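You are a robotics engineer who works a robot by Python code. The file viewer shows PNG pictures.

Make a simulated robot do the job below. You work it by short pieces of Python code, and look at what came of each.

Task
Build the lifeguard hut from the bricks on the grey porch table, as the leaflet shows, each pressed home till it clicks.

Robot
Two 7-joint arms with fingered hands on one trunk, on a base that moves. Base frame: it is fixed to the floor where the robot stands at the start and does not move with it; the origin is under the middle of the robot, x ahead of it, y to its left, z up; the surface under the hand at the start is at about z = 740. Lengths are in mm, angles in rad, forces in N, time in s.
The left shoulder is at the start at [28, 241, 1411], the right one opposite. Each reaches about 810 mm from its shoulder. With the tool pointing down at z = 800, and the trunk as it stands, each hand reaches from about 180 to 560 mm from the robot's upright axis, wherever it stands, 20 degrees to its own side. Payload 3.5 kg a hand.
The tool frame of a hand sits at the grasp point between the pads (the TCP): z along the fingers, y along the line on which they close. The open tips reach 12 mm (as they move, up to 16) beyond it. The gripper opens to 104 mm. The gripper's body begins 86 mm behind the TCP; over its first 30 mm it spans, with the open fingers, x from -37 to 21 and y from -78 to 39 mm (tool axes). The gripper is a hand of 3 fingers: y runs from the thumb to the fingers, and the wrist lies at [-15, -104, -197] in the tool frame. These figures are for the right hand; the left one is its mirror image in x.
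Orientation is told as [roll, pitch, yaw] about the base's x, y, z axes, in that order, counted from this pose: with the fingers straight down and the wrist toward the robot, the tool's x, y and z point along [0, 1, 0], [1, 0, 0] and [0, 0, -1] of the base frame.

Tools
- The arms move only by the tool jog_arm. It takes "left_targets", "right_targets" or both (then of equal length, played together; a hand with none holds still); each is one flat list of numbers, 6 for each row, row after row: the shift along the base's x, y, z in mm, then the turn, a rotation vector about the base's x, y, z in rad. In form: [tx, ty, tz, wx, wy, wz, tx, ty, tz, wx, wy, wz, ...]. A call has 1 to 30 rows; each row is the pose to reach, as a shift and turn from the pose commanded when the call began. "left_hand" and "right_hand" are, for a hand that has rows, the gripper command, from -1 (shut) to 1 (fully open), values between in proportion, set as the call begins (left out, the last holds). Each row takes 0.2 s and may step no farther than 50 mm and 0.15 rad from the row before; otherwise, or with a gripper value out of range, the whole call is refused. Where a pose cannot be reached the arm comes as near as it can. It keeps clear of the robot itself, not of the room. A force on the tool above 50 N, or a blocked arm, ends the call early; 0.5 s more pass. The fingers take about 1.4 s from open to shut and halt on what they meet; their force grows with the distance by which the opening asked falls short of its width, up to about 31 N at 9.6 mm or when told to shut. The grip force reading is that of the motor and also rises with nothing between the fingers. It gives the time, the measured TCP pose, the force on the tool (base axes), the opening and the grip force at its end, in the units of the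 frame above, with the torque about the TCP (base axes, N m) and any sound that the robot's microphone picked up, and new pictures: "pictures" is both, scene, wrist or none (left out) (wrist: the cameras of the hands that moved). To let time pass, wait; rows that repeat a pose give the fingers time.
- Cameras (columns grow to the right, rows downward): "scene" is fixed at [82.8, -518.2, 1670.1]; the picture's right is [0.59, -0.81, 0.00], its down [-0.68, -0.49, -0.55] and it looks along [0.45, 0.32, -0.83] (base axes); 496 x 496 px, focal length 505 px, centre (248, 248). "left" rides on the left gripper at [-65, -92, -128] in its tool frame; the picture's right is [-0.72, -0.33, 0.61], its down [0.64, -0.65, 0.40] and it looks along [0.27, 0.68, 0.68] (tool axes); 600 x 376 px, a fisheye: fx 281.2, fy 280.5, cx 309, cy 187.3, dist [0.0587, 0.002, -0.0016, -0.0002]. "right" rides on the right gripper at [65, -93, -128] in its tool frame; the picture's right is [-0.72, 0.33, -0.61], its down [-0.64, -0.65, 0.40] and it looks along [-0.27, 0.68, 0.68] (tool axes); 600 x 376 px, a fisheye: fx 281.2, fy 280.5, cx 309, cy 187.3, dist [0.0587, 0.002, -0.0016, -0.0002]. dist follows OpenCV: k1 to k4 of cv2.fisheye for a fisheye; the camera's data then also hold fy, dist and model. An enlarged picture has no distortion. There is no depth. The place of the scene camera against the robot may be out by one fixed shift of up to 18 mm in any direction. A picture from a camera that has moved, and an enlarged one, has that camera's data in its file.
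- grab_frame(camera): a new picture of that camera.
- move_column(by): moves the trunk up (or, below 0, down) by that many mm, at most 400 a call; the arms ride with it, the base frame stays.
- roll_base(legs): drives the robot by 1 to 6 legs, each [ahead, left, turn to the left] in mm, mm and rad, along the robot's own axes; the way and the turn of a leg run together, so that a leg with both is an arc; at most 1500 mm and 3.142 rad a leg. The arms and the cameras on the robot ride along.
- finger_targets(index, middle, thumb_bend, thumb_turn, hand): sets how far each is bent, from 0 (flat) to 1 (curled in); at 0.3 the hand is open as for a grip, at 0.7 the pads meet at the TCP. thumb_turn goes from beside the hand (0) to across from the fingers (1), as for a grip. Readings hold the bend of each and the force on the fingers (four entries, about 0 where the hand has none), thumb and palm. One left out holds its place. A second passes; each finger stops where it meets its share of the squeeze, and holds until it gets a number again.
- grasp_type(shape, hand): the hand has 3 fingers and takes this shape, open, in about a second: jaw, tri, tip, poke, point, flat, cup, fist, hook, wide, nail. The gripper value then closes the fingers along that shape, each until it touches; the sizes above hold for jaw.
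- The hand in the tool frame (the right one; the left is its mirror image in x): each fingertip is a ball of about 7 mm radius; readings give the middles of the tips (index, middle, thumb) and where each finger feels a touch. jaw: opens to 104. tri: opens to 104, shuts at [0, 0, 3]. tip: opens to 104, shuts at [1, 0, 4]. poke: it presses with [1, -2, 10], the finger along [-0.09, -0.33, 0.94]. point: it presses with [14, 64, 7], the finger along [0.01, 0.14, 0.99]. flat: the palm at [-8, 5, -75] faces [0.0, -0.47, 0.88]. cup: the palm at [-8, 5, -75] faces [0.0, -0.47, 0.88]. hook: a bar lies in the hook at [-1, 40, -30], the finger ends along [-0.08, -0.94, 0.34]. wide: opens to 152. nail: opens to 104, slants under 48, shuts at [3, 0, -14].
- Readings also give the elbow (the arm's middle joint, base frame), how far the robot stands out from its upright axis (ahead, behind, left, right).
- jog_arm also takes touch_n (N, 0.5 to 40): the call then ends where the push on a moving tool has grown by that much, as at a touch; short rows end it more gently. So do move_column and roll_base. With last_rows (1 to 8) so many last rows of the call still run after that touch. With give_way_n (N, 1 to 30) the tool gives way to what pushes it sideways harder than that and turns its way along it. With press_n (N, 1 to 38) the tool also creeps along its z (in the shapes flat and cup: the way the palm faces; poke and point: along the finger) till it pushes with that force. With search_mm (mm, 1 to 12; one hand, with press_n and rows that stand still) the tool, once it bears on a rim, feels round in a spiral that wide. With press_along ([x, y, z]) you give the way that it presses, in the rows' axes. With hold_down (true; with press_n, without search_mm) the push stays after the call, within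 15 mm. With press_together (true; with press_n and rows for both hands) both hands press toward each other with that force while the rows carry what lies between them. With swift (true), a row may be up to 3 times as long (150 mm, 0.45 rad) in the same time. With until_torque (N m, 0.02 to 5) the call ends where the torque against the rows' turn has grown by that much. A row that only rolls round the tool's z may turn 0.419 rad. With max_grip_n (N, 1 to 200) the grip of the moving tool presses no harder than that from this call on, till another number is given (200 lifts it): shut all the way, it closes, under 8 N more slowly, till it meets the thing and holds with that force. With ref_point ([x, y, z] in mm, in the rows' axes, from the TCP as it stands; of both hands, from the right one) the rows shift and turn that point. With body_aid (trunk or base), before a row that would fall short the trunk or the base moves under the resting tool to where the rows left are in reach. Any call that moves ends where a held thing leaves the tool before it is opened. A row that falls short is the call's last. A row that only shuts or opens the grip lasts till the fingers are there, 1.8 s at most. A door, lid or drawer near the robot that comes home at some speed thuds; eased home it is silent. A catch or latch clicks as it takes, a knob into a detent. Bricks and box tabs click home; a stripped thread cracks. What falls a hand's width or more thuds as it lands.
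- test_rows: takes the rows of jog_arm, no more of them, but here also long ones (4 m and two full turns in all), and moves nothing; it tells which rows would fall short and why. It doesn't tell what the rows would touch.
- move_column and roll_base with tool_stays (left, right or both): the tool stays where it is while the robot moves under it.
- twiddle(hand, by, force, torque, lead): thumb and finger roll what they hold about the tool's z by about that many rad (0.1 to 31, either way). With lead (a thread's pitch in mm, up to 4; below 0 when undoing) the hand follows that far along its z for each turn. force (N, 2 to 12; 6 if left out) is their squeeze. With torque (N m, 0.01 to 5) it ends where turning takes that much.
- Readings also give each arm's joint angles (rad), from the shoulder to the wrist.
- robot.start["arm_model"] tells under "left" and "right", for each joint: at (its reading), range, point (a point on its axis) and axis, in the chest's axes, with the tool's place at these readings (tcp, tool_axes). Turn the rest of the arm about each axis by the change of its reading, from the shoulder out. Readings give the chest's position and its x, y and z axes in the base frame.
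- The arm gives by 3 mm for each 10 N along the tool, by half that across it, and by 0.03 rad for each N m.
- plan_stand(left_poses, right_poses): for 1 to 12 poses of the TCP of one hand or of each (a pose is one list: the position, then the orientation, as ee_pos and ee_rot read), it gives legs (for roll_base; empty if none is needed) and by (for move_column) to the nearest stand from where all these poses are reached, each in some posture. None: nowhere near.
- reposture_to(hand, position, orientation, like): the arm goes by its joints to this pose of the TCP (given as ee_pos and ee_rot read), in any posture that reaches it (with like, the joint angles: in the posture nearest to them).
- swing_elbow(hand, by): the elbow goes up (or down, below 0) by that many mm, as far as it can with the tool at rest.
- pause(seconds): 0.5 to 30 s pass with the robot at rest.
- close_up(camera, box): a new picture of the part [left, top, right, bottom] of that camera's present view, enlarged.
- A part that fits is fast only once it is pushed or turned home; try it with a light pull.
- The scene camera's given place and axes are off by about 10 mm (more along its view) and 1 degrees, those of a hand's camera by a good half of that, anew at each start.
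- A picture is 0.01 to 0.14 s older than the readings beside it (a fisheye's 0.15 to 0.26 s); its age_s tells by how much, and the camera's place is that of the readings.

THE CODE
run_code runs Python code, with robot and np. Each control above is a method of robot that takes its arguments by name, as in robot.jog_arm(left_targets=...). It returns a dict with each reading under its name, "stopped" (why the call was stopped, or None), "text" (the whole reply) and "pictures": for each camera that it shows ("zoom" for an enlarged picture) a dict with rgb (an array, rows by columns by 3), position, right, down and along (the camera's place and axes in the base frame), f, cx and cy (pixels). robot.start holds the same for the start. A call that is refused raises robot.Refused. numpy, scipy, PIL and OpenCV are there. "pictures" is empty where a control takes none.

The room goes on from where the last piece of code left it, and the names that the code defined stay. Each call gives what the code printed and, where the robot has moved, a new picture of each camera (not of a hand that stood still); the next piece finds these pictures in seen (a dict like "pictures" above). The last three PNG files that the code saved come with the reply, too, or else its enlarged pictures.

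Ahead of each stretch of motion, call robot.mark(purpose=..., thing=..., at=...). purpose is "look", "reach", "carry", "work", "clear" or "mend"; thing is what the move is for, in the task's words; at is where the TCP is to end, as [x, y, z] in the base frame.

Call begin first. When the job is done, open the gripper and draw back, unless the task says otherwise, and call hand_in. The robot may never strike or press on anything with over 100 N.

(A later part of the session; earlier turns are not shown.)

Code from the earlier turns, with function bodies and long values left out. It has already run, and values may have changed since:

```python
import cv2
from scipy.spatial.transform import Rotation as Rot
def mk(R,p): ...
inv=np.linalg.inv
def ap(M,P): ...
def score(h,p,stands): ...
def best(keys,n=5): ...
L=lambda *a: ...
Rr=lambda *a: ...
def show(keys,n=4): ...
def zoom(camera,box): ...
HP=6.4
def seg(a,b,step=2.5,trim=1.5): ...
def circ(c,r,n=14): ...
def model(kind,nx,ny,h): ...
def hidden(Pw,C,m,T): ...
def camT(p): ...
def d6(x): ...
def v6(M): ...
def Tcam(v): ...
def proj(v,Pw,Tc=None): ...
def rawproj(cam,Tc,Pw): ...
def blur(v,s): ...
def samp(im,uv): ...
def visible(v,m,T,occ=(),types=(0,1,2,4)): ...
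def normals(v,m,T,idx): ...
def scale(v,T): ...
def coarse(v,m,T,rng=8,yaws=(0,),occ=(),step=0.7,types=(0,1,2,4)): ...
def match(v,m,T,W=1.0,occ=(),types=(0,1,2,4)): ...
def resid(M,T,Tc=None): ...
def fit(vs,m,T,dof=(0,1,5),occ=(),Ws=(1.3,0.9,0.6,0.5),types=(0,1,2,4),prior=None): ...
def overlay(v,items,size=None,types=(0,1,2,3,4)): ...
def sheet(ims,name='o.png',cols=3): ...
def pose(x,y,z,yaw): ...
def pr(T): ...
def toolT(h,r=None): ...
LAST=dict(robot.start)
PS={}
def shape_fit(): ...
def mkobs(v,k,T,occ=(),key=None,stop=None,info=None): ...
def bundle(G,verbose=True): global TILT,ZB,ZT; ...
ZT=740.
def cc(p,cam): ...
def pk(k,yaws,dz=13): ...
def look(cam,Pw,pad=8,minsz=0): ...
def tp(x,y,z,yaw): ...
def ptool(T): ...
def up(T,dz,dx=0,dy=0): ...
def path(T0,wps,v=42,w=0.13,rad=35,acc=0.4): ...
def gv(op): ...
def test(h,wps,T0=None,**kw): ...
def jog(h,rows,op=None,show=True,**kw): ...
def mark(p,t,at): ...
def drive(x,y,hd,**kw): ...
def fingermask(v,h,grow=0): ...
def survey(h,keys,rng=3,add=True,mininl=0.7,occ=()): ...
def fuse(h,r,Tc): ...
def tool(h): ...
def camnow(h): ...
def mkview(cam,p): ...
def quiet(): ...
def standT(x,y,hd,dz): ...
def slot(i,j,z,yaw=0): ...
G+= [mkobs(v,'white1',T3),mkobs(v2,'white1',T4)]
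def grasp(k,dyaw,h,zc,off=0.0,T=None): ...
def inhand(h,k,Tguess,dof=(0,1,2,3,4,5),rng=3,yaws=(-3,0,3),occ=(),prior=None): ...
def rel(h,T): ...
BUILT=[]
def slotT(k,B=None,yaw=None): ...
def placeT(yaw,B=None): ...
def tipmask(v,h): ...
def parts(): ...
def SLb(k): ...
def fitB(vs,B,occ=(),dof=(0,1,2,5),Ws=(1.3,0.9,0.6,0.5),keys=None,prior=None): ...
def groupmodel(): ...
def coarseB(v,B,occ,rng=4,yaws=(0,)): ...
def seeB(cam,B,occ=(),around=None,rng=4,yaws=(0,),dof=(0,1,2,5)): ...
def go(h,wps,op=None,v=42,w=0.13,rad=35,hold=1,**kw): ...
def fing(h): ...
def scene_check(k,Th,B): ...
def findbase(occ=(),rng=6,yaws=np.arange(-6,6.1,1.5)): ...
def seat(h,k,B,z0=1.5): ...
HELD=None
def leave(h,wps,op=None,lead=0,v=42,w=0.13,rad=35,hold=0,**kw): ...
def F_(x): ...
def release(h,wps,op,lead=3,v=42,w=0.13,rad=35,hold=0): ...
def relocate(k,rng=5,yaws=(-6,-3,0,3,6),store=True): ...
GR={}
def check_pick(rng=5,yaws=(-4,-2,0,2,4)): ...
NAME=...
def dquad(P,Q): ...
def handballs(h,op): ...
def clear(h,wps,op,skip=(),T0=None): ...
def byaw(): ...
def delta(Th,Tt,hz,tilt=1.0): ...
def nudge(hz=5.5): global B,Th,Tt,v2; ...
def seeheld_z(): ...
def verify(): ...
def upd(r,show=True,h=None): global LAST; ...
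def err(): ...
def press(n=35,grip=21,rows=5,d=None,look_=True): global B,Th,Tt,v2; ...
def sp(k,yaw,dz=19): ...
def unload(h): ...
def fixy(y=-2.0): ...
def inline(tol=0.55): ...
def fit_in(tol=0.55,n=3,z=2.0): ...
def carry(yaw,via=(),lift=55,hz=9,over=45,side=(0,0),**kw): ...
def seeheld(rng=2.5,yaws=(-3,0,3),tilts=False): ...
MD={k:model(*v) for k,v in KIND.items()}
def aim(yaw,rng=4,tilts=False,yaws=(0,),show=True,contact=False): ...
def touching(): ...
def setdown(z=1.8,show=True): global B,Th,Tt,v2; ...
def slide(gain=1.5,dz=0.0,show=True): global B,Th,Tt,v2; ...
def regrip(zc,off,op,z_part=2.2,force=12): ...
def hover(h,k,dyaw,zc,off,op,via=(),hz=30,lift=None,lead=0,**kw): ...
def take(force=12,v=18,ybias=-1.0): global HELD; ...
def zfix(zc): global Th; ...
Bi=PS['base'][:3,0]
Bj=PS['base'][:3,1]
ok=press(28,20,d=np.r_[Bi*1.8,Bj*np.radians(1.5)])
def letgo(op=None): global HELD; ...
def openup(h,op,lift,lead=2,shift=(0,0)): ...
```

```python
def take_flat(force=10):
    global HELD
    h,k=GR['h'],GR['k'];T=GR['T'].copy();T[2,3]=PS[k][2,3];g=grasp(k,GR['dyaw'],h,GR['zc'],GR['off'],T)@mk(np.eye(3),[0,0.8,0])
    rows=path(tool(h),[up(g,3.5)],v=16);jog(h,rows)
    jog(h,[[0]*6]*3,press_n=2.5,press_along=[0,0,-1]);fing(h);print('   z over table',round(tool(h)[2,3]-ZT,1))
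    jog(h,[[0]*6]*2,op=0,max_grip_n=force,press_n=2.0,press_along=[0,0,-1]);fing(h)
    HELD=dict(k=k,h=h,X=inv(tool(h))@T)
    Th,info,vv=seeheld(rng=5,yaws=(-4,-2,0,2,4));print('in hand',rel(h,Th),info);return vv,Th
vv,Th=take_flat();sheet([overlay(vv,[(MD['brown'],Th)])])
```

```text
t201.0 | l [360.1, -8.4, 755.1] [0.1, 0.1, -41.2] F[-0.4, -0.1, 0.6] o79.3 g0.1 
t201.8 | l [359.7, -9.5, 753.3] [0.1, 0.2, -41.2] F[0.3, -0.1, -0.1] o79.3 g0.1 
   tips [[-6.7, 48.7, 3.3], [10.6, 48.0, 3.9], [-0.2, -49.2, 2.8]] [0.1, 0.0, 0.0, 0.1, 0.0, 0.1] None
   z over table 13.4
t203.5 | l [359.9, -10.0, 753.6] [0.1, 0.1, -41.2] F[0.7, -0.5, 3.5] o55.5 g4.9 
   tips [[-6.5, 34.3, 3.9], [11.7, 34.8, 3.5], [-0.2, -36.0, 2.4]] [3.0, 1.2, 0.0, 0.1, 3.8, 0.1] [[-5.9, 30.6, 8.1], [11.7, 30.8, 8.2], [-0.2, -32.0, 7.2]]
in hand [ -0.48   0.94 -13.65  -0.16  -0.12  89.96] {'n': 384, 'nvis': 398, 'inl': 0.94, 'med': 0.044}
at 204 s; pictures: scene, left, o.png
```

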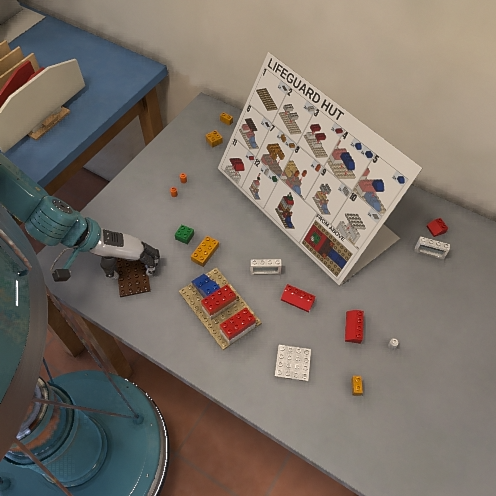

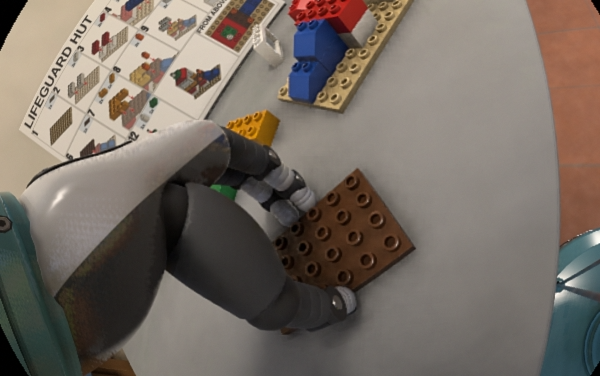

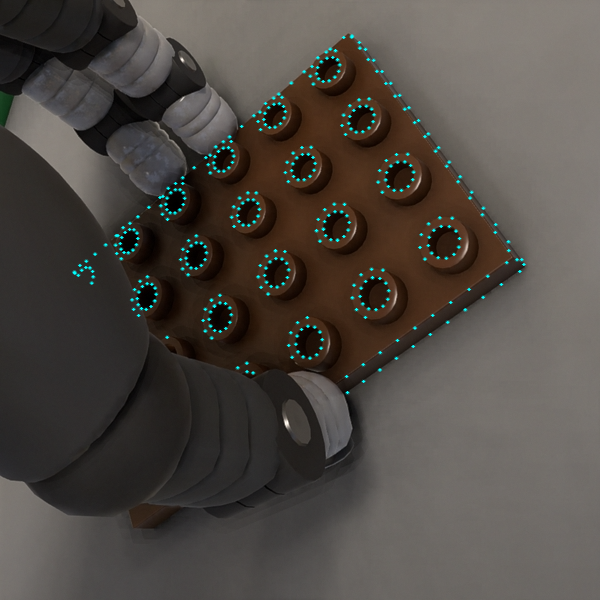

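```python
h='left';mark('mend',NAME['brown'],up(tool(h),-3))
jog(h,[[0,0,0,0,0,0]]*2+[[0,0,-z,0,0,0] for z in(1.5,3,4.5,6,7)],op=72,touch_n=None) if False else None
jog(h,[[0]*6],op=72)
jog(h,[[0,0,-z,0,0,0] for z in(1.5,3,4.5,6,7.5)],touch_n=3.0);fing(h);print('   z over table',round(tool(h)[2,3]-ZT,1))
jog(h,[[0]*6],op=0,max_grip_n=12);fing(h)
HELD['X']=inv(tool(h))@Th
Th,info,vv=seeheld(rng=4,yaws=(-4,-2,0,2,4));print('in hand',rel(h,Th),info);sheet([overlay(vv,[(MD['brown'],Th)],450)])
```

```text
t204.7 | l [360.5, -9.5, 753.2] [0.1, 0.2, -41.2] F[-0.7, 0.1, 0.7] o70.6 g0.0 
t205.8 STOP=stopped in row 3 (left hand): the force on the tool changed by as much as was asked; the commanded pose now lies on the row's line, as far along as the tool got | l [360.9, -9.8, 751.0] [0.1, -0.1, -41.2] F[-0.6, 0.4, 1.1] o70.2 g0.1 
   tips [[-6.0, 43.3, 3.6], [10.5, 42.8, 3.1], [0.1, -43.9, 2.9]] [0.0, 1.0, 0.0, 0.1, 0.1, 0.0] [None, [7.9, 42.9, 12.0], None]
   z over table 12.1
t207.0 | l [359.2, -10.8, 753.2] [0.1, 0.2, -41.2] F[-0.1, 0.2, 4.2] o57.8 g4.9 
   tips [[-6.3, 35.9, 4.1], [11.4, 37.3, 3.3], [-0.5, -35.7, 3.0]] [2.5, 1.3, 0.0, 0.0, 4.5, 0.0] [[-6.5, 32.3, 7.5], [11.0, 32.6, 7.8], [0.4, -32.1, 7.4]]
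in hand [  0.07   2.09 -12.55  -0.23  -0.07  90.14] {'n': 378, 'nvis': 388, 'inl': 0.96, 'med': 0.046}
at 207 s; pictures: scene, o.png
```

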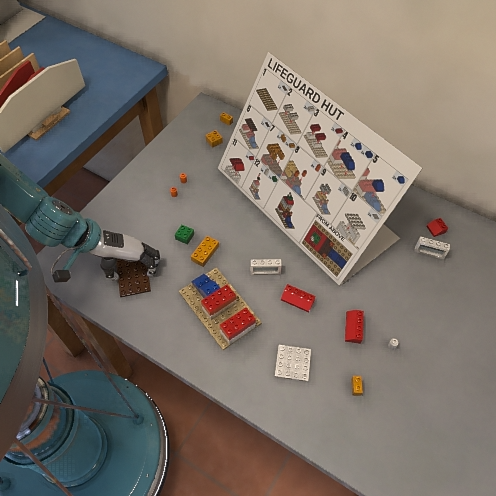

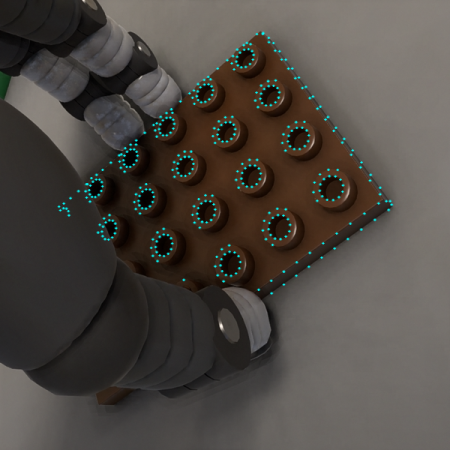

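```python
mark('carry',NAME['brown'],up(tool(h),14))
jog(h,[[0,0,z,0,0,0] for z in(2,5,9,14,14,14)]);fing(h)
seeheld_z();Th,info,vv=seeheld(tilts=True);print('in hand',rel(h,Th),info,pr(Th));sheet([overlay(vv,[(MD['brown'],Th)],450)])
```

```text
t208.4 STOP=stopped in row 5 (left hand): the held thing left the tool; the commanded pose is now the measured one | l [359.7, -11.6, 764.2] [0.1, 0.1, -41.2] F[0.0, 0.2, -0.2] o34.9 g0.1 
   tips [[-5.9, 22.7, 4.2], [11.4, 24.2, 3.9], [-1.9, -23.2, 3.5]] [0.0, 0.0, 0.1, 0.0, 0.1, 0.1] None
in hand [  8.61   0.8  -17.57  -1.19  -0.9   93.41] {'n': 269, 'nvis': 380, 'inl': 0.51, 'med': 0.166} [366.1  -16.03 746.98  -1.08  -1.    52.24]
at 210 s; pictures: scene, left, o.png
```

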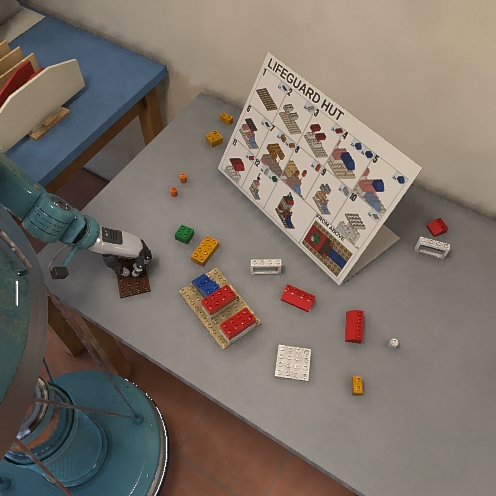

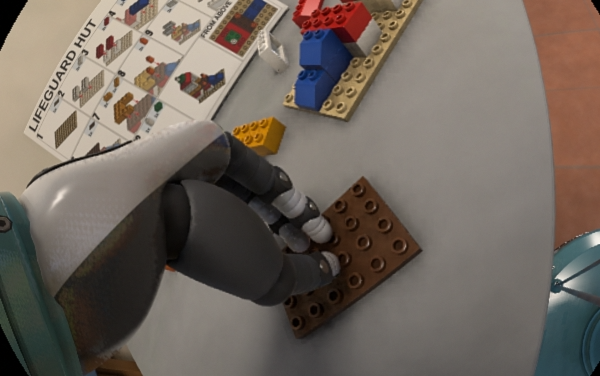

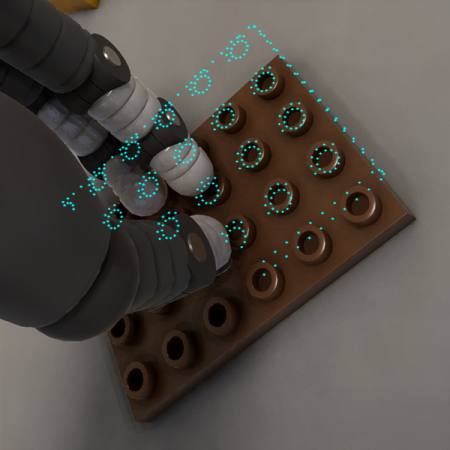

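```python
HELD=None
for o in G:
    if o['k']=='brown': o['k']='brown_0'
PS['brown_0']=PS['brown'].copy()
v=look('left',ap(PS['brown'],MD['brown']['box']),pad=14);v['mask']=tipmask(v,'left')
s,T1=coarse(v,MD['brown'],PS['brown'],6,(-4,-2,0,2,4),step=0.6);T2,info,_=fit([v],MD['brown'],T1,dof=(0,1,2,5));print(pr(T2),info)
T2[2,3]=PS['brown'][2,3];PS['brown']=T2;GR['T']=T2
g=grasp('brown',-90,h,12.0,1.0,T2);mark('mend',NAME['brown'],g)
c=tool(h);d=np.r_[(g[:3,3]-c[:3,3])*[1,1,0],Rot.from_matrix(g[:3,:3]@c[:3,:3].T).as_rotvec()];dz=g[2,3]+2.5-c[2,3]
jog(h,[d*0.3+[0,0,1,0,0,0],d*0.7+[0,0,1,0,0,0],d+[0,0,1,0,0,0]]+[d+[0,0,1,0,0,0]]*3,op=73)
print(LAST['left_opening'])
if LAST['left_opening']>70:
    jog(h,[[0,0,dz*a,0,0,0] for a in(.4,.8,1)])
    jog(h,[[0]*6]*5,press_n=12,press_along=[0,0,-1]);fing(h);print('   z over table',round(tool(h)[2,3]-ZT,1))
    v=look('left',ap(T2,MD['brown']['box']),pad=14);v['mask']=tipmask(v,'left');s,T1=coarse(v,MD['brown'],T2,4,(0,),step=0.6);T3,info,_=fit([v],MD['brown'],T1,dof=(0,1,2,5));print(rel(h,T3),info)
sheet([overlay(v,[(MD['brown'],T3)],450)])
```

```text
[358.57  -8.83 740.36  -0.04  -0.03  51.17] {'n': 318, 'nvis': 329, 'inl': 0.87, 'med': 0.062}
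t210.9 | l [359.1, -10.2, 765.0] [0.0, -0.2, -38.8] F[-0.3, -0.3, 0.1] o72.6 g0.1 
72.6
t212.5 | l [359.1, -10.2, 756.3] [0.0, -0.2, -38.8] F[-0.2, 0.5, -0.5] o72.6 g0.1 
t213.9 | l [359.1, -9.9, 751.3] [-0.1, -0.5, -39.0] F[-0.7, 1.2, 12.3] o71.8 g0.1 
   tips [[-6.0, 43.9, 4.2], [10.9, 43.2, 4.2], [0.4, -45.3, 3.2]] [0.1, 7.2, 0.0, 0.0, 5.9, 0.0] [None, [8.4, 42.9, 12.1], [-2.9, -50.8, 10.5]]
   z over table 11.0
[ -1.43   1.31 -10.88   0.53  -0.11  90.08] {'n': 371, 'nvis': 395, 'inl': 0.92, 'med': 0.043}
at 214 s; pictures: scene, left, o.png
```

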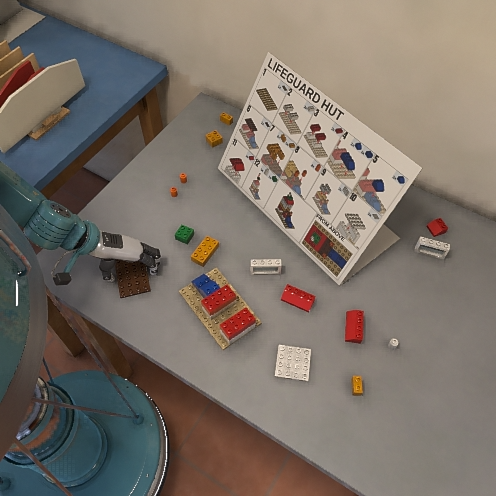

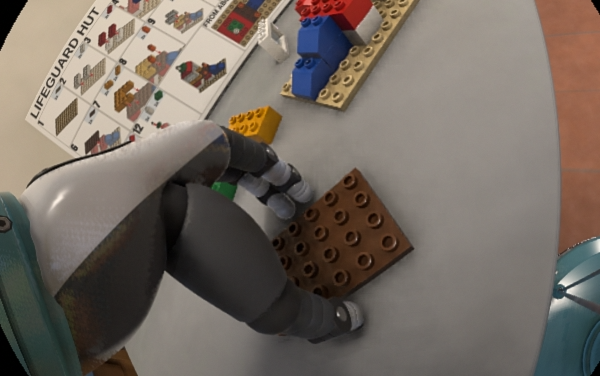

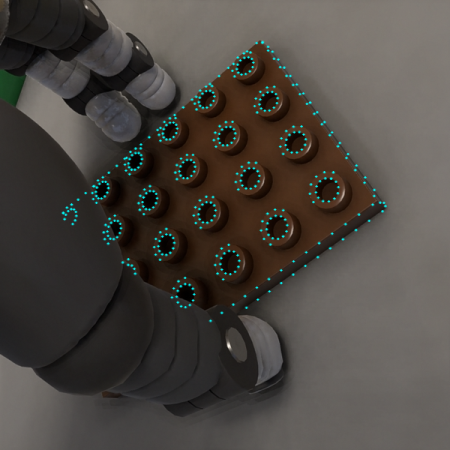

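```python
jog(h,[[0]*6]*3,op=0,max_grip_n=10,press_n=13,press_along=[0,0,-1]);fing(h)
HELD=dict(k='brown',h=h,X=inv(tool(h))@T3)
Th,info,vv=seeheld(rng=4,yaws=(-4,-2,0,2,4));print('in hand',rel(h,Th),info);sheet([overlay(vv,[(MD['brown'],Th)],450)])
```

```text
t215.0 | l [359.4, -11.3, 752.2] [-0.1, -0.5, -39.0] F[0.0, -0.7, 13.1] o61.3 g0.1 
   tips [[-7.0, 34.8, 3.6], [11.2, 37.4, 3.6], [0.7, -41.0, 2.9]] [1.0, 7.4, 0.0, 0.0, 6.4, 0.0] [[-6.6, 28.5, 6.1], [9.2, 35.8, 11.9], [-3.1, -43.9, 9.8]]
in hand [ -1.89   2.09 -11.15   0.38  -0.21  90.13] {'n': 385, 'nvis': 403, 'inl': 0.93, 'med': 0.048}
at 215 s; pictures: scene, left, o.png
```

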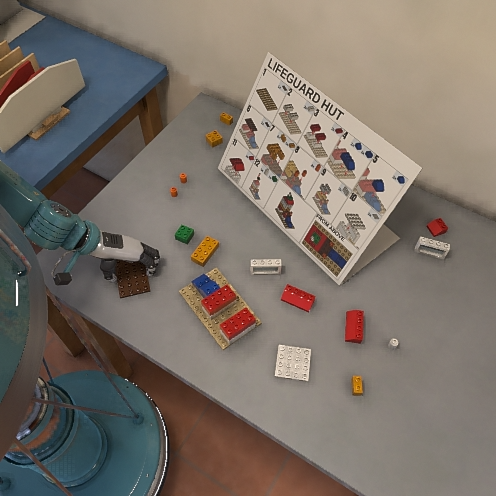

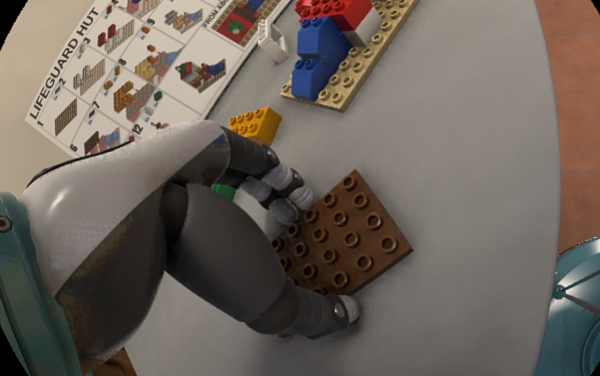

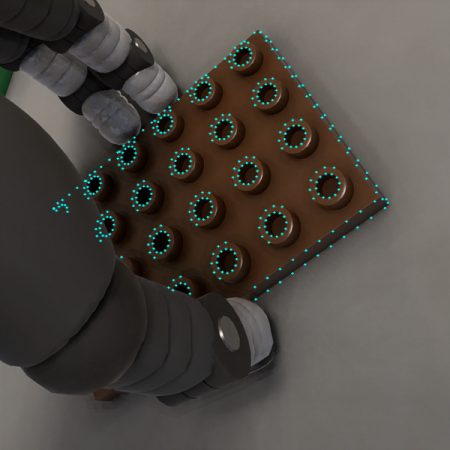

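```python
jog(h,[[0]*6]*4,op=0,max_grip_n=10,press_n=13,press_along=[0,0,-1]);fing(h)
Th,info,vv=seeheld(rng=4,yaws=(-4,-2,0,2,4));print('in hand',rel(h,Th),info);quiet()
```

```text
t216.3 | l [359.5, -11.3, 752.3] [-0.1, -0.5, -39.0] F[0.3, -0.2, 13.4] o57.0 g4.8 
   tips [[-6.2, 32.6, 4.2], [10.9, 34.7, 3.8], [1.0, -41.0, 3.1]] [9.2, 4.4, 0.0, 0.0, 9.7, 0.0] [[-7.7, 32.7, 9.1], [10.3, 29.7, 8.5], [-0.7, -38.4, 7.4]]
in hand [ -2.4    2.2  -11.46   0.37  -0.22  89.83] {'n': 387, 'nvis': 401, 'inl': 0.93, 'med': 0.043}
at 216 s; pictures: scene, left, o.png
```

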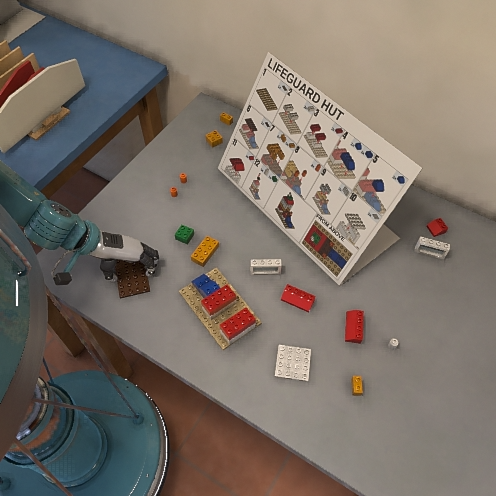

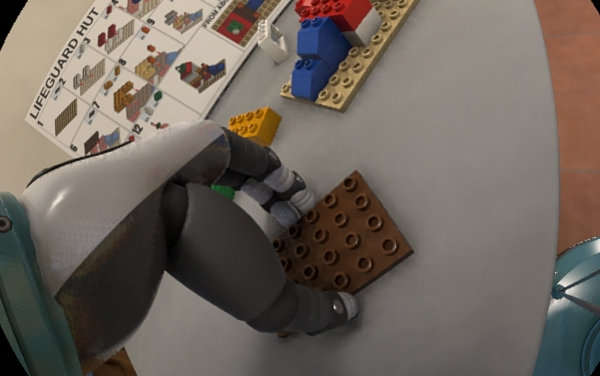

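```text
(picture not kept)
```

```python
mark('carry',NAME['brown'],up(tool(h),14))
jog(h,[[0,0,z,0,0,0] for z in(3,6,9,13,18,18,18)]);fing(h)
if not LAST['stopped']:
    Th,info,vv=seeheld(tilts=True);print('in hand',rel(h,Th),info,pr(Th));sheet([overlay(vv,[(MD['brown'],Th)],450)])
else: jog(h,[[0]*6],op=72)
```

```text
t218.1 STOP=stopped in row 7 (left hand): the held thing left the tool; the commanded pose is now the measured one | l [357.9, -8.7, 763.3] [0.1, -0.1, -38.9] F[0.5, 0.2, -0.4] o31.9 g0.0 
   tips [[-5.8, 18.8, 3.6], [11.3, 22.0, 2.0], [-0.5, -24.3, 3.0]] [0.1, 0.0, 0.1, 0.0, 0.0, 0.0] None
t219.2 | l [357.9, -8.8, 763.2] [0.1, -0.1, -38.9] F[0.0, 0.7, -0.3] o71.4 g0.0
at 219 s; pictures: scene, left
```

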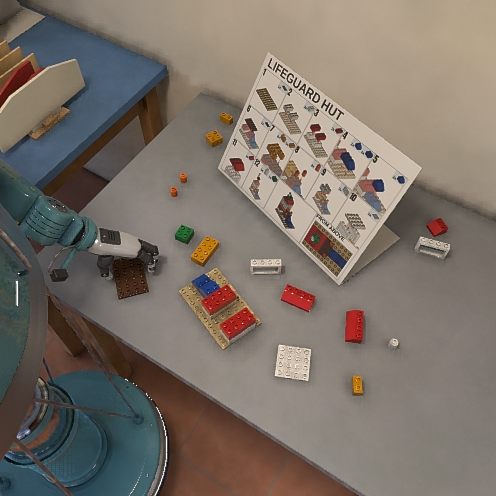

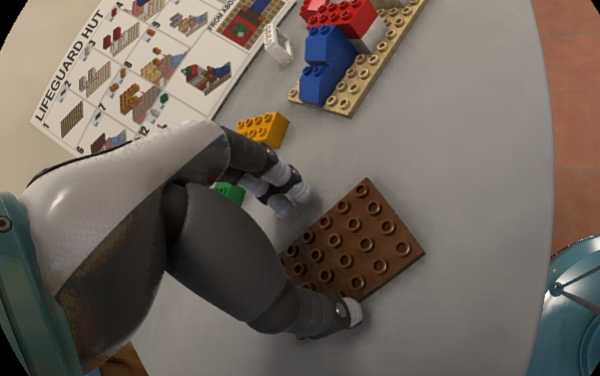

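```python
HELD=None
mark('mend',NAME['brown'],up(tool(h),8))
jog(h,[[0,0,4,0,0,0],[0,0,8,0,0,0]])
r=upd(robot.grasp_type(shape='nail',hand='left'),h='left');fing(h);print(LAST['left_bend'])
v=look('left',ap(PS['brown'],MD['brown']['box']),pad=14);v['mask']=tipmask(v,'left')
s,T1=coarse(v,MD['brown'],PS['brown'],8,(-6,-4,-2,0,2,4,6),step=0.7);T2,info,_=fit([v],MD['brown'],T1,dof=(0,1,2,5));print(pr(T2),info)
T2[2,3]=PS['brown'][2,3];PS['brown']=T2
a=zoom('left',[200,120,420,376]);vs=look('scene',ap(tool(h),[[-35,70,-60],[35,70,-60],[-35,70,15],[35,-70,15],[0,-70,-60]]),pad=3)
sheet([a['rgb'],cv2.resize(vs['rgb'],(600,600))])
```

```text
t219.8 | l [356.3, -10.2, 772.2] [0.1, 0.1, -38.9] F[-0.5, 0.2, -0.6] o71.3 g0.0 
t220.7 | l [356.5, -10.2, 772.2] [0.1, -0.1, -38.9] F[-0.2, -0.7, 0.4] o98.8 g0.0 
   tips [[-0.3, 58.4, 2.0], [9.2, -3.4, -44.8], [0.4, -60.8, 0.7]] [0.0, 0.0, 0.0, 0.0, 0.1, 0.0] None
[0.3, 0.92, 0.34, 0.97]
[353.42  -6.35 740.15  -0.04  -0.03  52.51] {'n': 428, 'nvis': 461, 'inl': 0.87, 'med': 0.045}
at 221 s; pictures: scene, left, o.png
```

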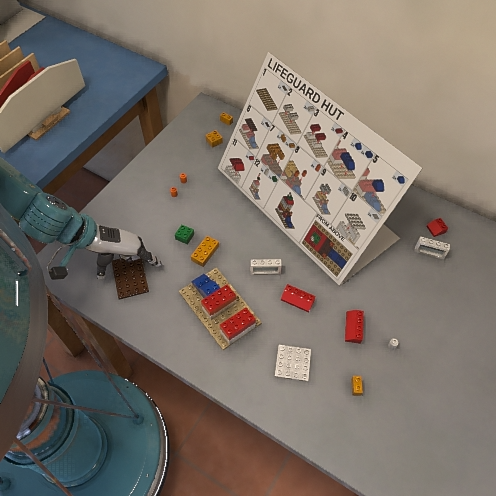

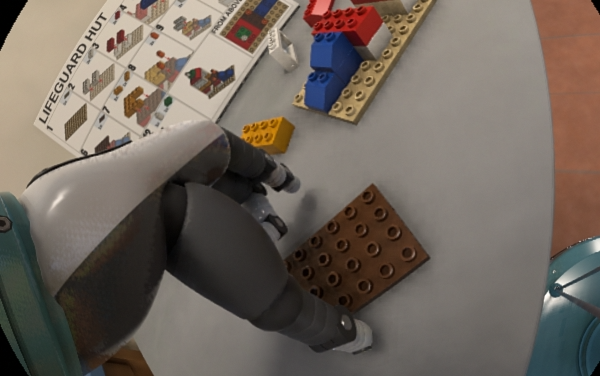

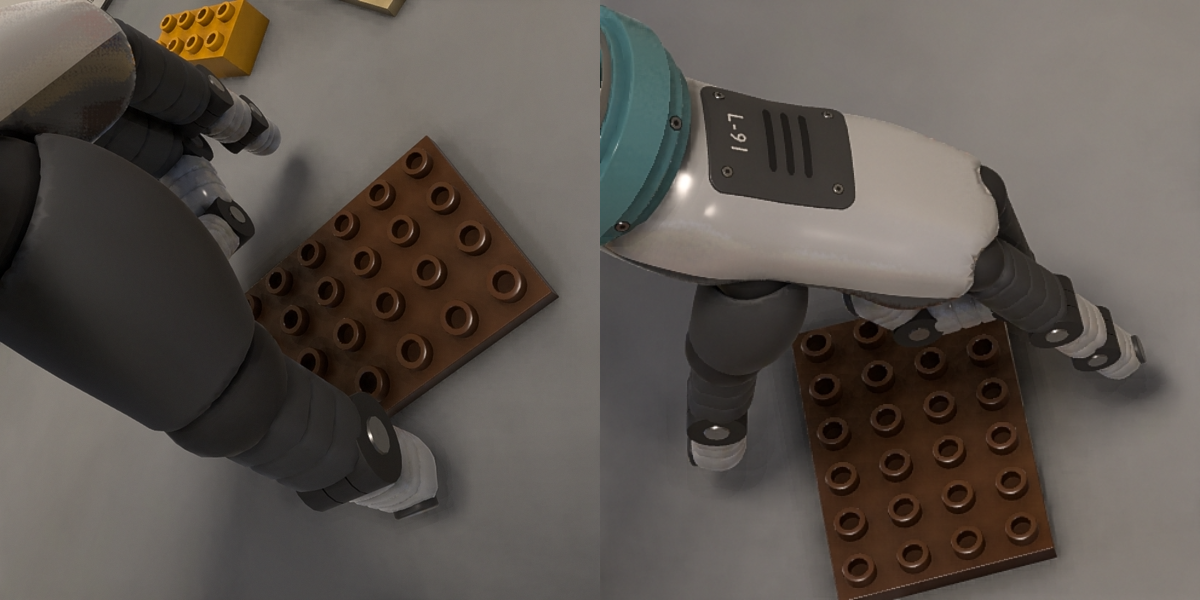

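```python
S_=PS['brown']@pose(-8,-8,HP,0)
g=tp(S_[0,3],S_[1,3],S_[2,3]+24,pr(PS['brown'])[5]-135)
print(ptool(g),test(h,[g,up(g,-24)]).split('\n')[0])
mark('mend',NAME['brown'],up(g,-20))
go(h,[g],op=18,v=20,w=0.1,hold=2);fing(h);print(LAST['left_bend'])
tips=np.array(LAST['left_fingertips']);Tt_=tool(h)
Pw=ap(Tt_,[[-25,25,-35],[25,25,-35],[-25,-30,25],[25,25,25],[0,-30,-35]])
vl=look('left',Pw,pad=3);vs=look('scene',Pw,pad=3)
ims=[]
for v in(vl,vs):
    im=overlay(v,[(MD['brown'],PS['brown'])],types=(0,))
    for t in tips[[0,2]]: u=proj(v,ap(Tt_,t));cv2.circle(im,(int(u[0]),int(u[1])),int(7*scale(v,Tt_)),(255,0,255),1)
    ims.append(cv2.resize(im,(700,700)))
sheet(ims)
```

```text
[354.89 -17.56 770.55   0.     0.   -82.49] every row is in reach
t223.3 | l [355.3, -16.9, 770.9] [0.2, -0.1, -82.6] F[0.4, 0.3, 0.4] o18.3 g0.1 
   at [354.95 -16.44 770.31   0.09  -0.09 -82.59] miss [ 0.06  1.12 -0.24 -0.08 -0.1  -0.1 ]
   tips [[-3.3, 17.4, -14.4], [8.9, -3.5, -47.0], [-2.3, -17.0, -15.3]] [0.0, 0.1, 0.0, 0.0, 0.0, 0.1] None
[0.72, 0.93, 0.5, 1.0]
at 223 s; pictures: scene, left, o.png
```

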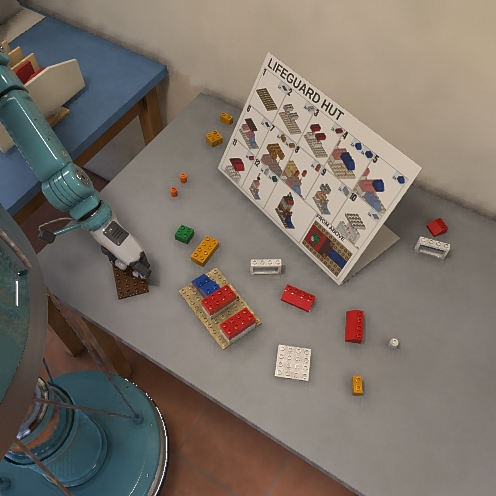

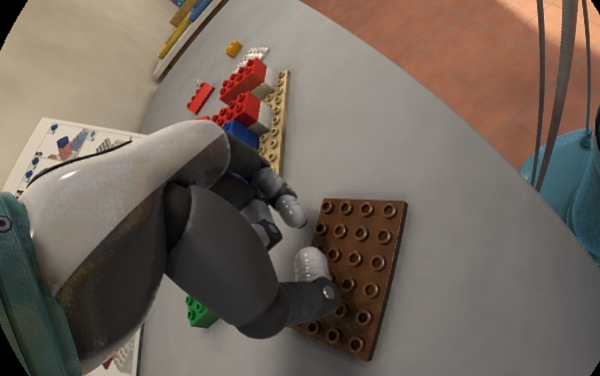

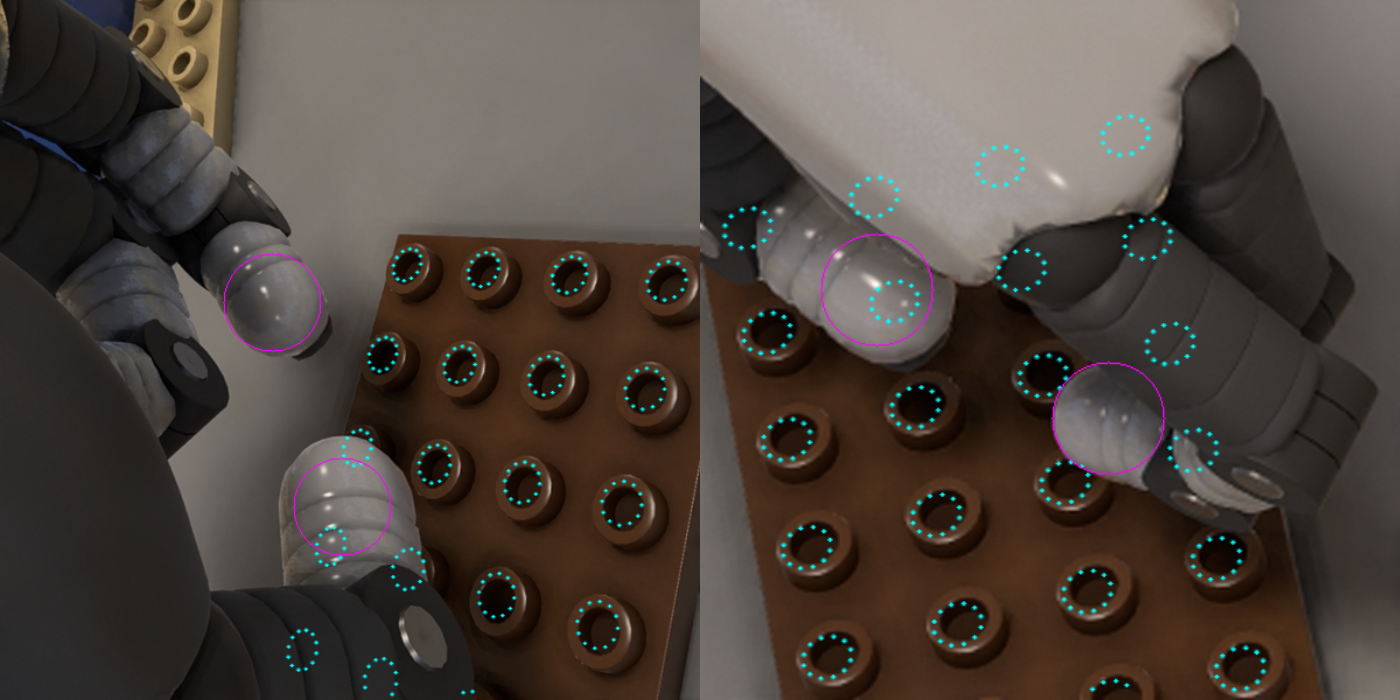

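```python
g2=grasp('brown',-90,h,22.0,-2.0)
go(h,[g2],op=70,v=20,w=0.12,hold=2);fing(h);print(LAST['left_bend'])
tips=np.array(LAST['left_fingertips']);Tt_=tool(h)
Pw=ap(Tt_,[[-25,55,-35],[25,55,-35],[-25,-55,25],[25,55,25],[0,-60,-35]])
vl=look('left',Pw,pad=3);vs=look('scene',Pw,pad=3)
ims=[]
for v in(vl,vs):
    im=overlay(v,[(MD['brown'],PS['brown'])],types=(0,))
    for t in tips[[0,2]]: u=proj(v,ap(Tt_,t));cv2.circle(im,(int(u[0]),int(u[1])),int(7*scale(v,Tt_)),(255,0,255),1)
    ims.append(cv2.resize(im,(700,700)))
sheet(ims)
```

```text
t225.6 | l [354.1, -3.0, 761.9] [0.1, 0.3, -37.4] F[-0.6, 0.0, -0.2] o70.1 g0.0 
   at [353.39  -3.82 762.5   -0.02   0.27 -37.39] miss [-1.23  0.94  0.35  0.16  0.28  0.1 ]
   tips [[-0.3, 42.4, 2.3], [8.9, -3.5, -47.0], [-0.1, -43.1, 2.0]] [0.0, 0.0, 0.0, 0.0, 0.0, 0.1] None
[0.44, 0.93, 0.44, 1.0]
at 226 s; pictures: scene, left, o.png
```

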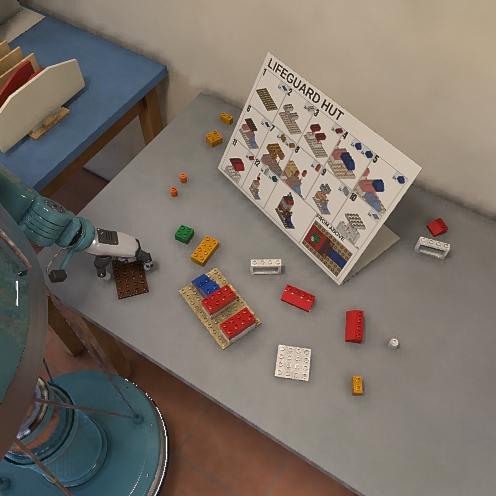

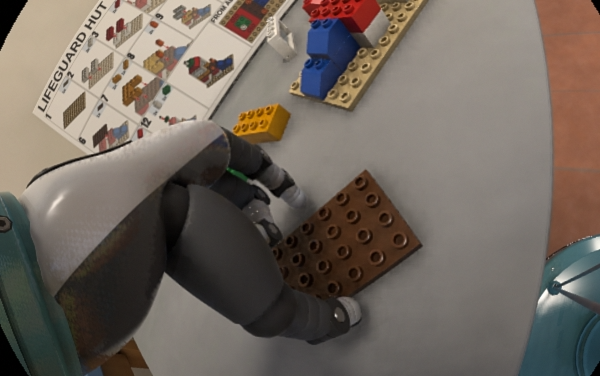

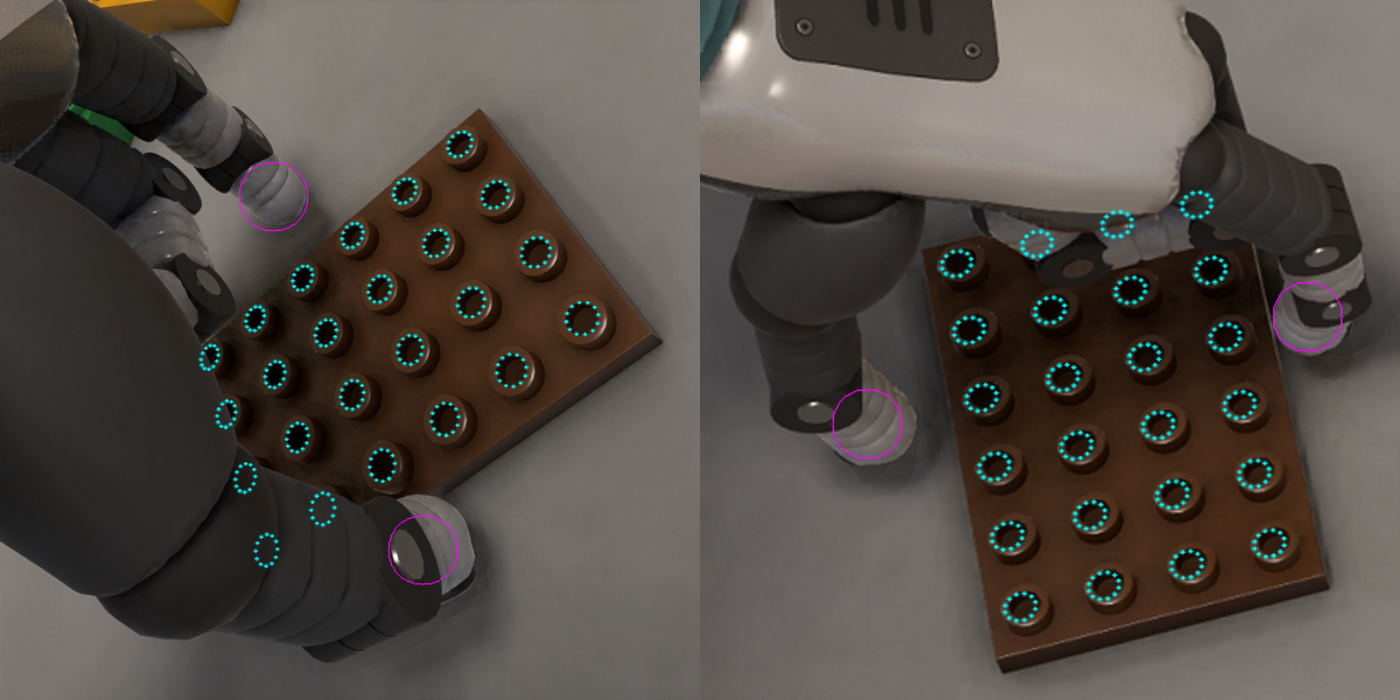

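```python
def seepart(h,k,T,rng=4,yaws=(0,),dof=(0,1,2,5)):
    v=look(h,ap(T,MD[k]['box']),pad=12);v['mask']=tipmask(v,h)
    s,T1=coarse(v,MD[k],T,rng,yaws,step=0.6);T2,info,_=fit([v],MD[k],T1,dof=dof);return T2,info,v
T2,info,v=seepart(h,'brown',PS['brown']);print(pr(T2),info)
g=grasp('brown',-135,h,HP-7,-2.8,T2)
mark('reach',NAME['brown'],g)
go(h,[up(g,22),up(g,12)],op=37.5,v=14,w=0.11,rad=5,hold=2);fing(h)
T2,info,v=seepart(h,'brown',T2);print(rel(h,T2),info)
tips=np.array(LAST['left_fingertips']);Tt_=tool(h)
Pw=ap(Tt_,[[-25,35,-35],[25,35,-35],[-25,-35,15],[25,35,15],[0,-40,-35]])
def tipviews(h,k,T,Pw):
    ims=[];tips=np.array(LAST[h+'_fingertips']);Tt_=tool(h)
    for v in(look(h,Pw,pad=3),look('scene',Pw,pad=3)):
        im=overlay(v,[(MD[k],T)],types=(0,))
        for t in tips[[0,2]]: u=proj(v,ap(Tt_,t));cv2.circle(im,(int(u[0]),int(u[1])),int(7*scale(v,Tt_)),(255,0,255),1)
        ims.append(cv2.resize(im,(550,550)))
    sheet(ims)
tipviews(h,'brown',T2,Pw)
```

```text
[353.66  -6.33 739.82  -0.04  -0.03  52.56] {'n': 416, 'nvis': 423, 'inl': 0.96, 'med': 0.042}
t228.1 | l [357.9, -6.7, 751.9] [0.3, -0.3, -82.2] F[0.4, 0.6, 1.0] o37.0 g0.1 
   at [357.97  -7.06 751.59   0.16  -0.31 -82.25] miss [ 1.54 -1.1   0.37 -0.29 -0.15  0.19]
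   tips [[-2.1, 25.7, -13.8], [8.9, -3.5, -47.0], [-1.5, -27.4, -14.5]] [0.0, 0.0, 0.0, 0.0, 0.0, 0.0] None
[ -2.07  -4.19 -11.85   0.29  -0.14 134.83] {'n': 369, 'nvis': 383, 'inl': 0.94, 'med': 0.048}
at 228 s; pictures: scene, left, o.png
```

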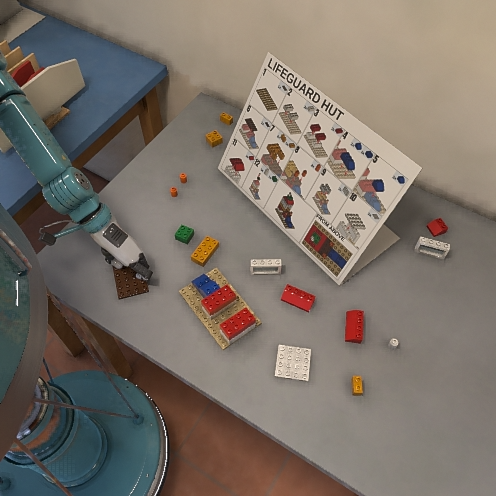

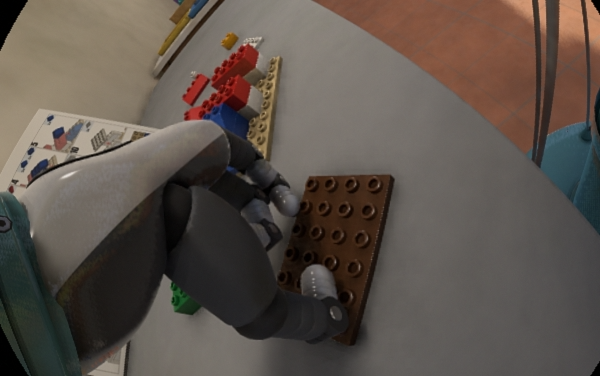

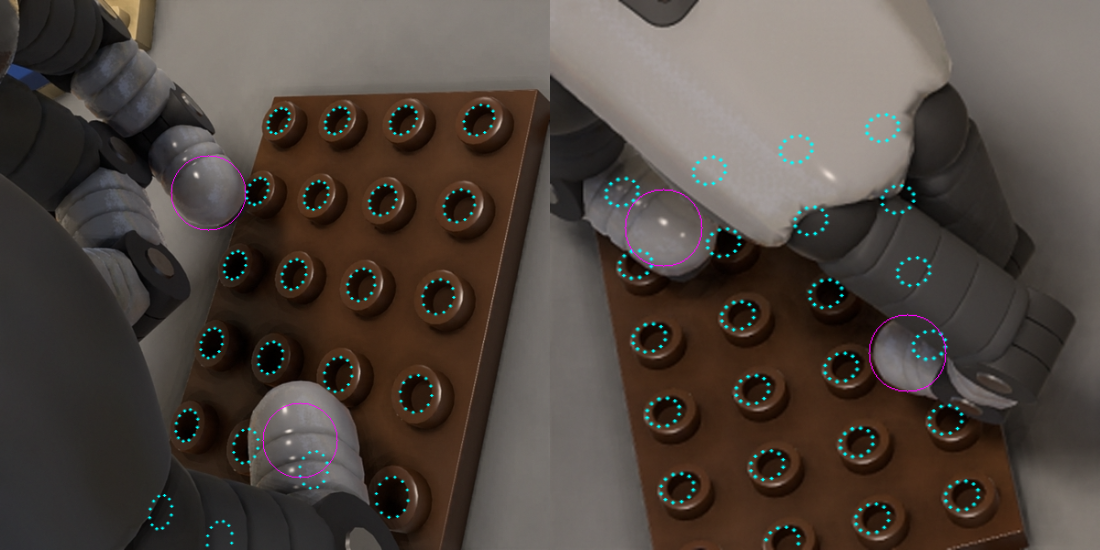

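```python
e=rel(h,T2);d=tool(h)[:3,:3]@np.array([e[1]+2.0,e[0]+0.85,0]);print(d)
jog(h,[np.r_[d[:2],-2,0,0,0],np.r_[d[:2],-4,0,0,0]]+[np.r_[d[:2],-z,0,0,0] for z in(6,8,10,12,14,16,18)],op=33,touch_n=3);fing(h)
T2,info,v=seepart(h,'brown',T2);print(rel(h,T2),info)
tipviews(h,'brown',T2,ap(tool(h),[[-25,35,-35],[25,35,-35],[-25,-35,5],[25,35,5],[0,-40,-35]]))
```

```text
[-2.33  0.91 -0.01]
t229.9 STOP=stopped in row 6 (left hand): the force on the tool changed by as much as was asked; the commanded pose now lies on the row's line, as far along as the tool got | l [355.0, -6.9, 741.8] [0.3, -0.3, -82.2] F[0.2, -0.1, 0.6] o32.7 g0.1 
   tips [[-2.0, 22.8, -13.8], [8.9, -3.5, -47.0], [-3.1, -25.3, -14.8]] [0.3, 0.1, 0.1, 0.1, 0.7, 0.0] [[-2.4, 27.7, -7.9], None, [-1.3, -30.9, -7.9]]
[ -1.54  -1.92  -2.04   0.29  -0.14 134.75] {'n': 335, 'nvis': 354, 'inl': 0.88, 'med': 0.055}
at 230 s; pictures: scene, left, o.png
```

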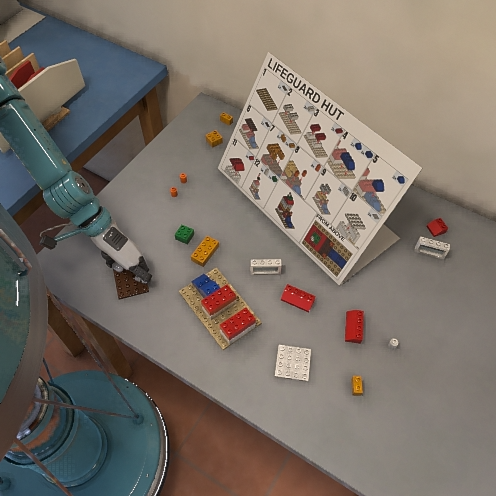

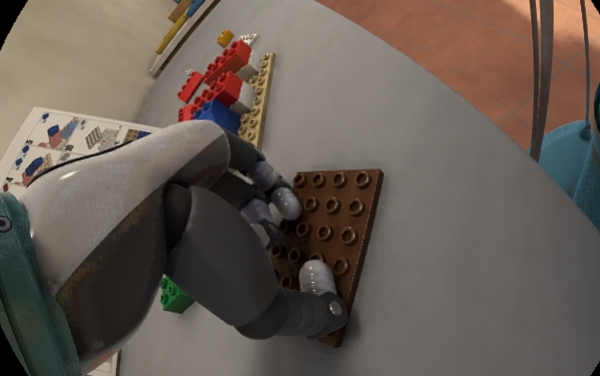

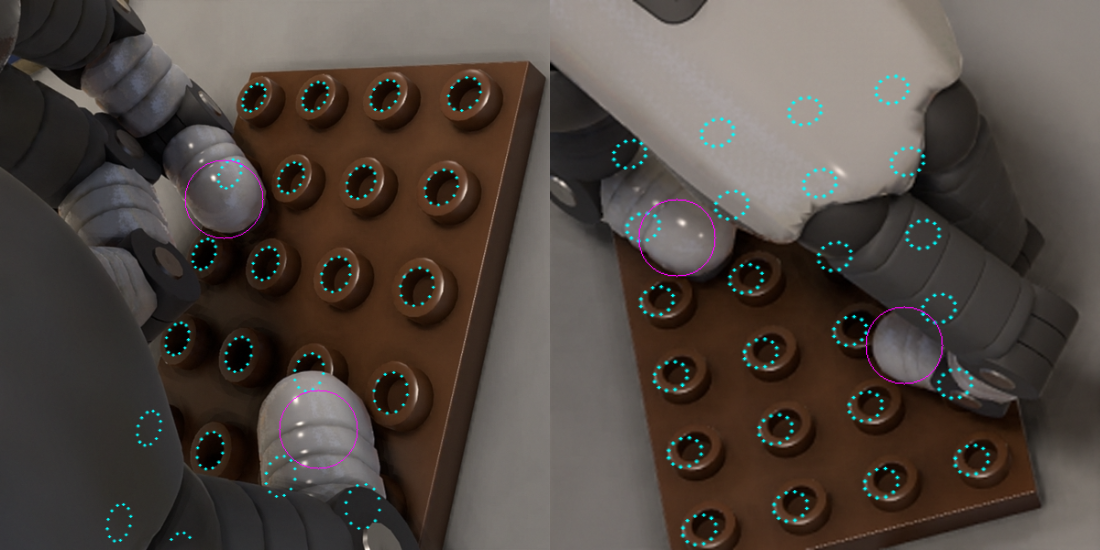

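```python
jog(h,[[0]*6]*8,op=0,max_grip_n=6,press_n=3,press_along=[0,0,-1]);fing(h)
T2,info,v=seepart(h,'brown',T2,yaws=(-4,-2,0,2,4));print(rel(h,T2),info)
tipviews(h,'brown',T2,ap(tool(h),[[-25,35,-35],[25,35,-35],[-25,-35,5],[25,35,5],[0,-40,-35]]))
```

```text
t232.1 | l [354.9, -7.1, 741.5] [0.3, -0.3, -82.2] F[-0.2, -0.3, 4.0] o25.5 g5.7 
   tips [[-2.0, 19.7, -13.0], [9.7, -3.4, -58.0], [-1.7, -22.1, -15.3]] [6.6, 0.0, 0.0, 0.0, 7.4, 0.1] [[-0.3, 16.4, -7.3], None, [0.0, -16.8, -8.2]]
[ -0.2   -1.91  -2.01   0.3   -0.13 134.52] {'n': 338, 'nvis': 358, 'inl': 0.91, 'med': 0.061}
at 232 s; pictures: scene, left, o.png
```

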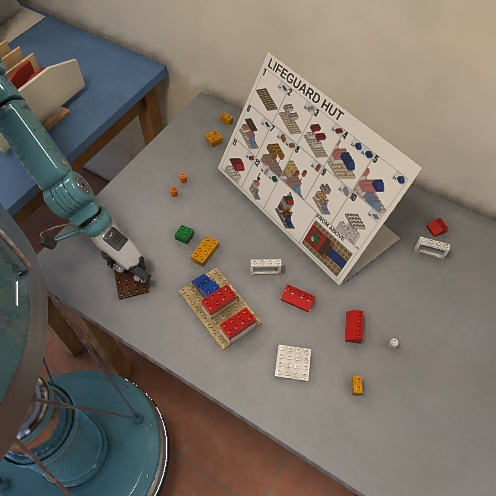

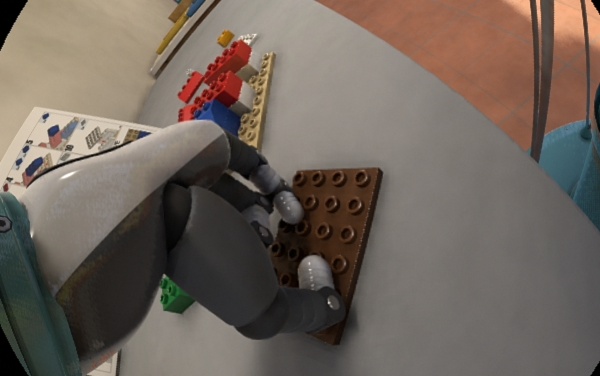

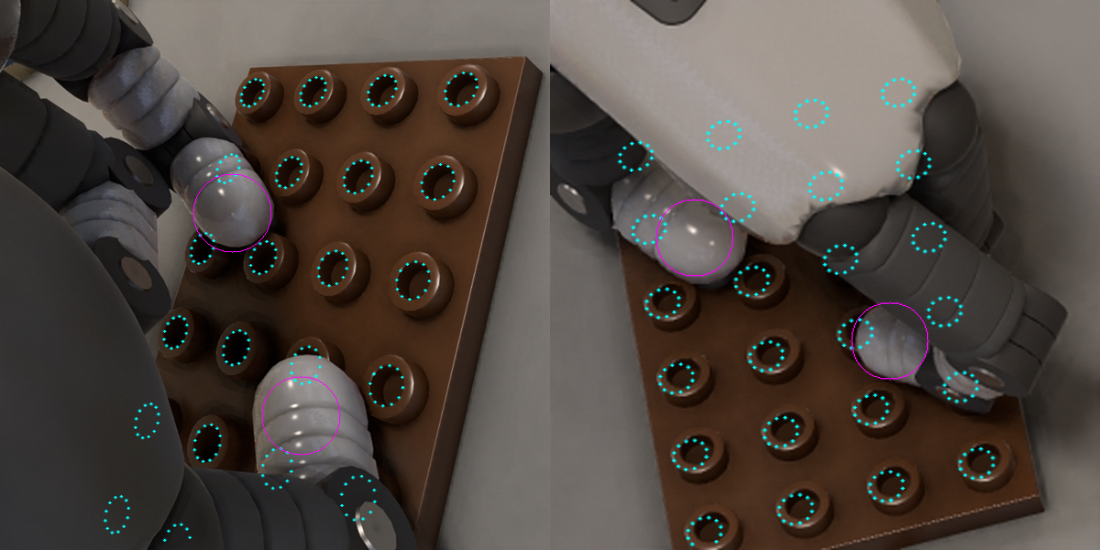

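```python
jog(h,[[0]*6]*5,press_n=11,press_along=[0,0,-1]);fing(h)
T2,info,v=seepart(h,'brown',T2,yaws=(-2,0,2));print(rel(h,T2),info)
tipviews(h,'brown',T2,ap(tool(h),[[-20,30,-25],[20,30,-25],[-20,-30,0],[20,30,0],[0,-30,-25]]))
```

```text
t233.3 | l [356.6, -7.1, 742.5] [0.3, -0.2, -82.2] F[1.4, 2.7, 10.9] o26.0 g5.9 
   tips [[-2.0, 19.7, -13.0], [9.7, -3.4, -58.0], [-1.7, -22.1, -15.3]] [8.2, 0.0, 0.0, 0.0, 15.5, 0.0] [[-0.5, 15.9, -6.7], None, [0.1, -21.1, -8.1]]
[ -0.24  -1.88  -1.67   0.22  -0.1  134.48] {'n': 330, 'nvis': 357, 'inl': 0.87, 'med': 0.056}
at 233 s; pictures: scene, o.png
```

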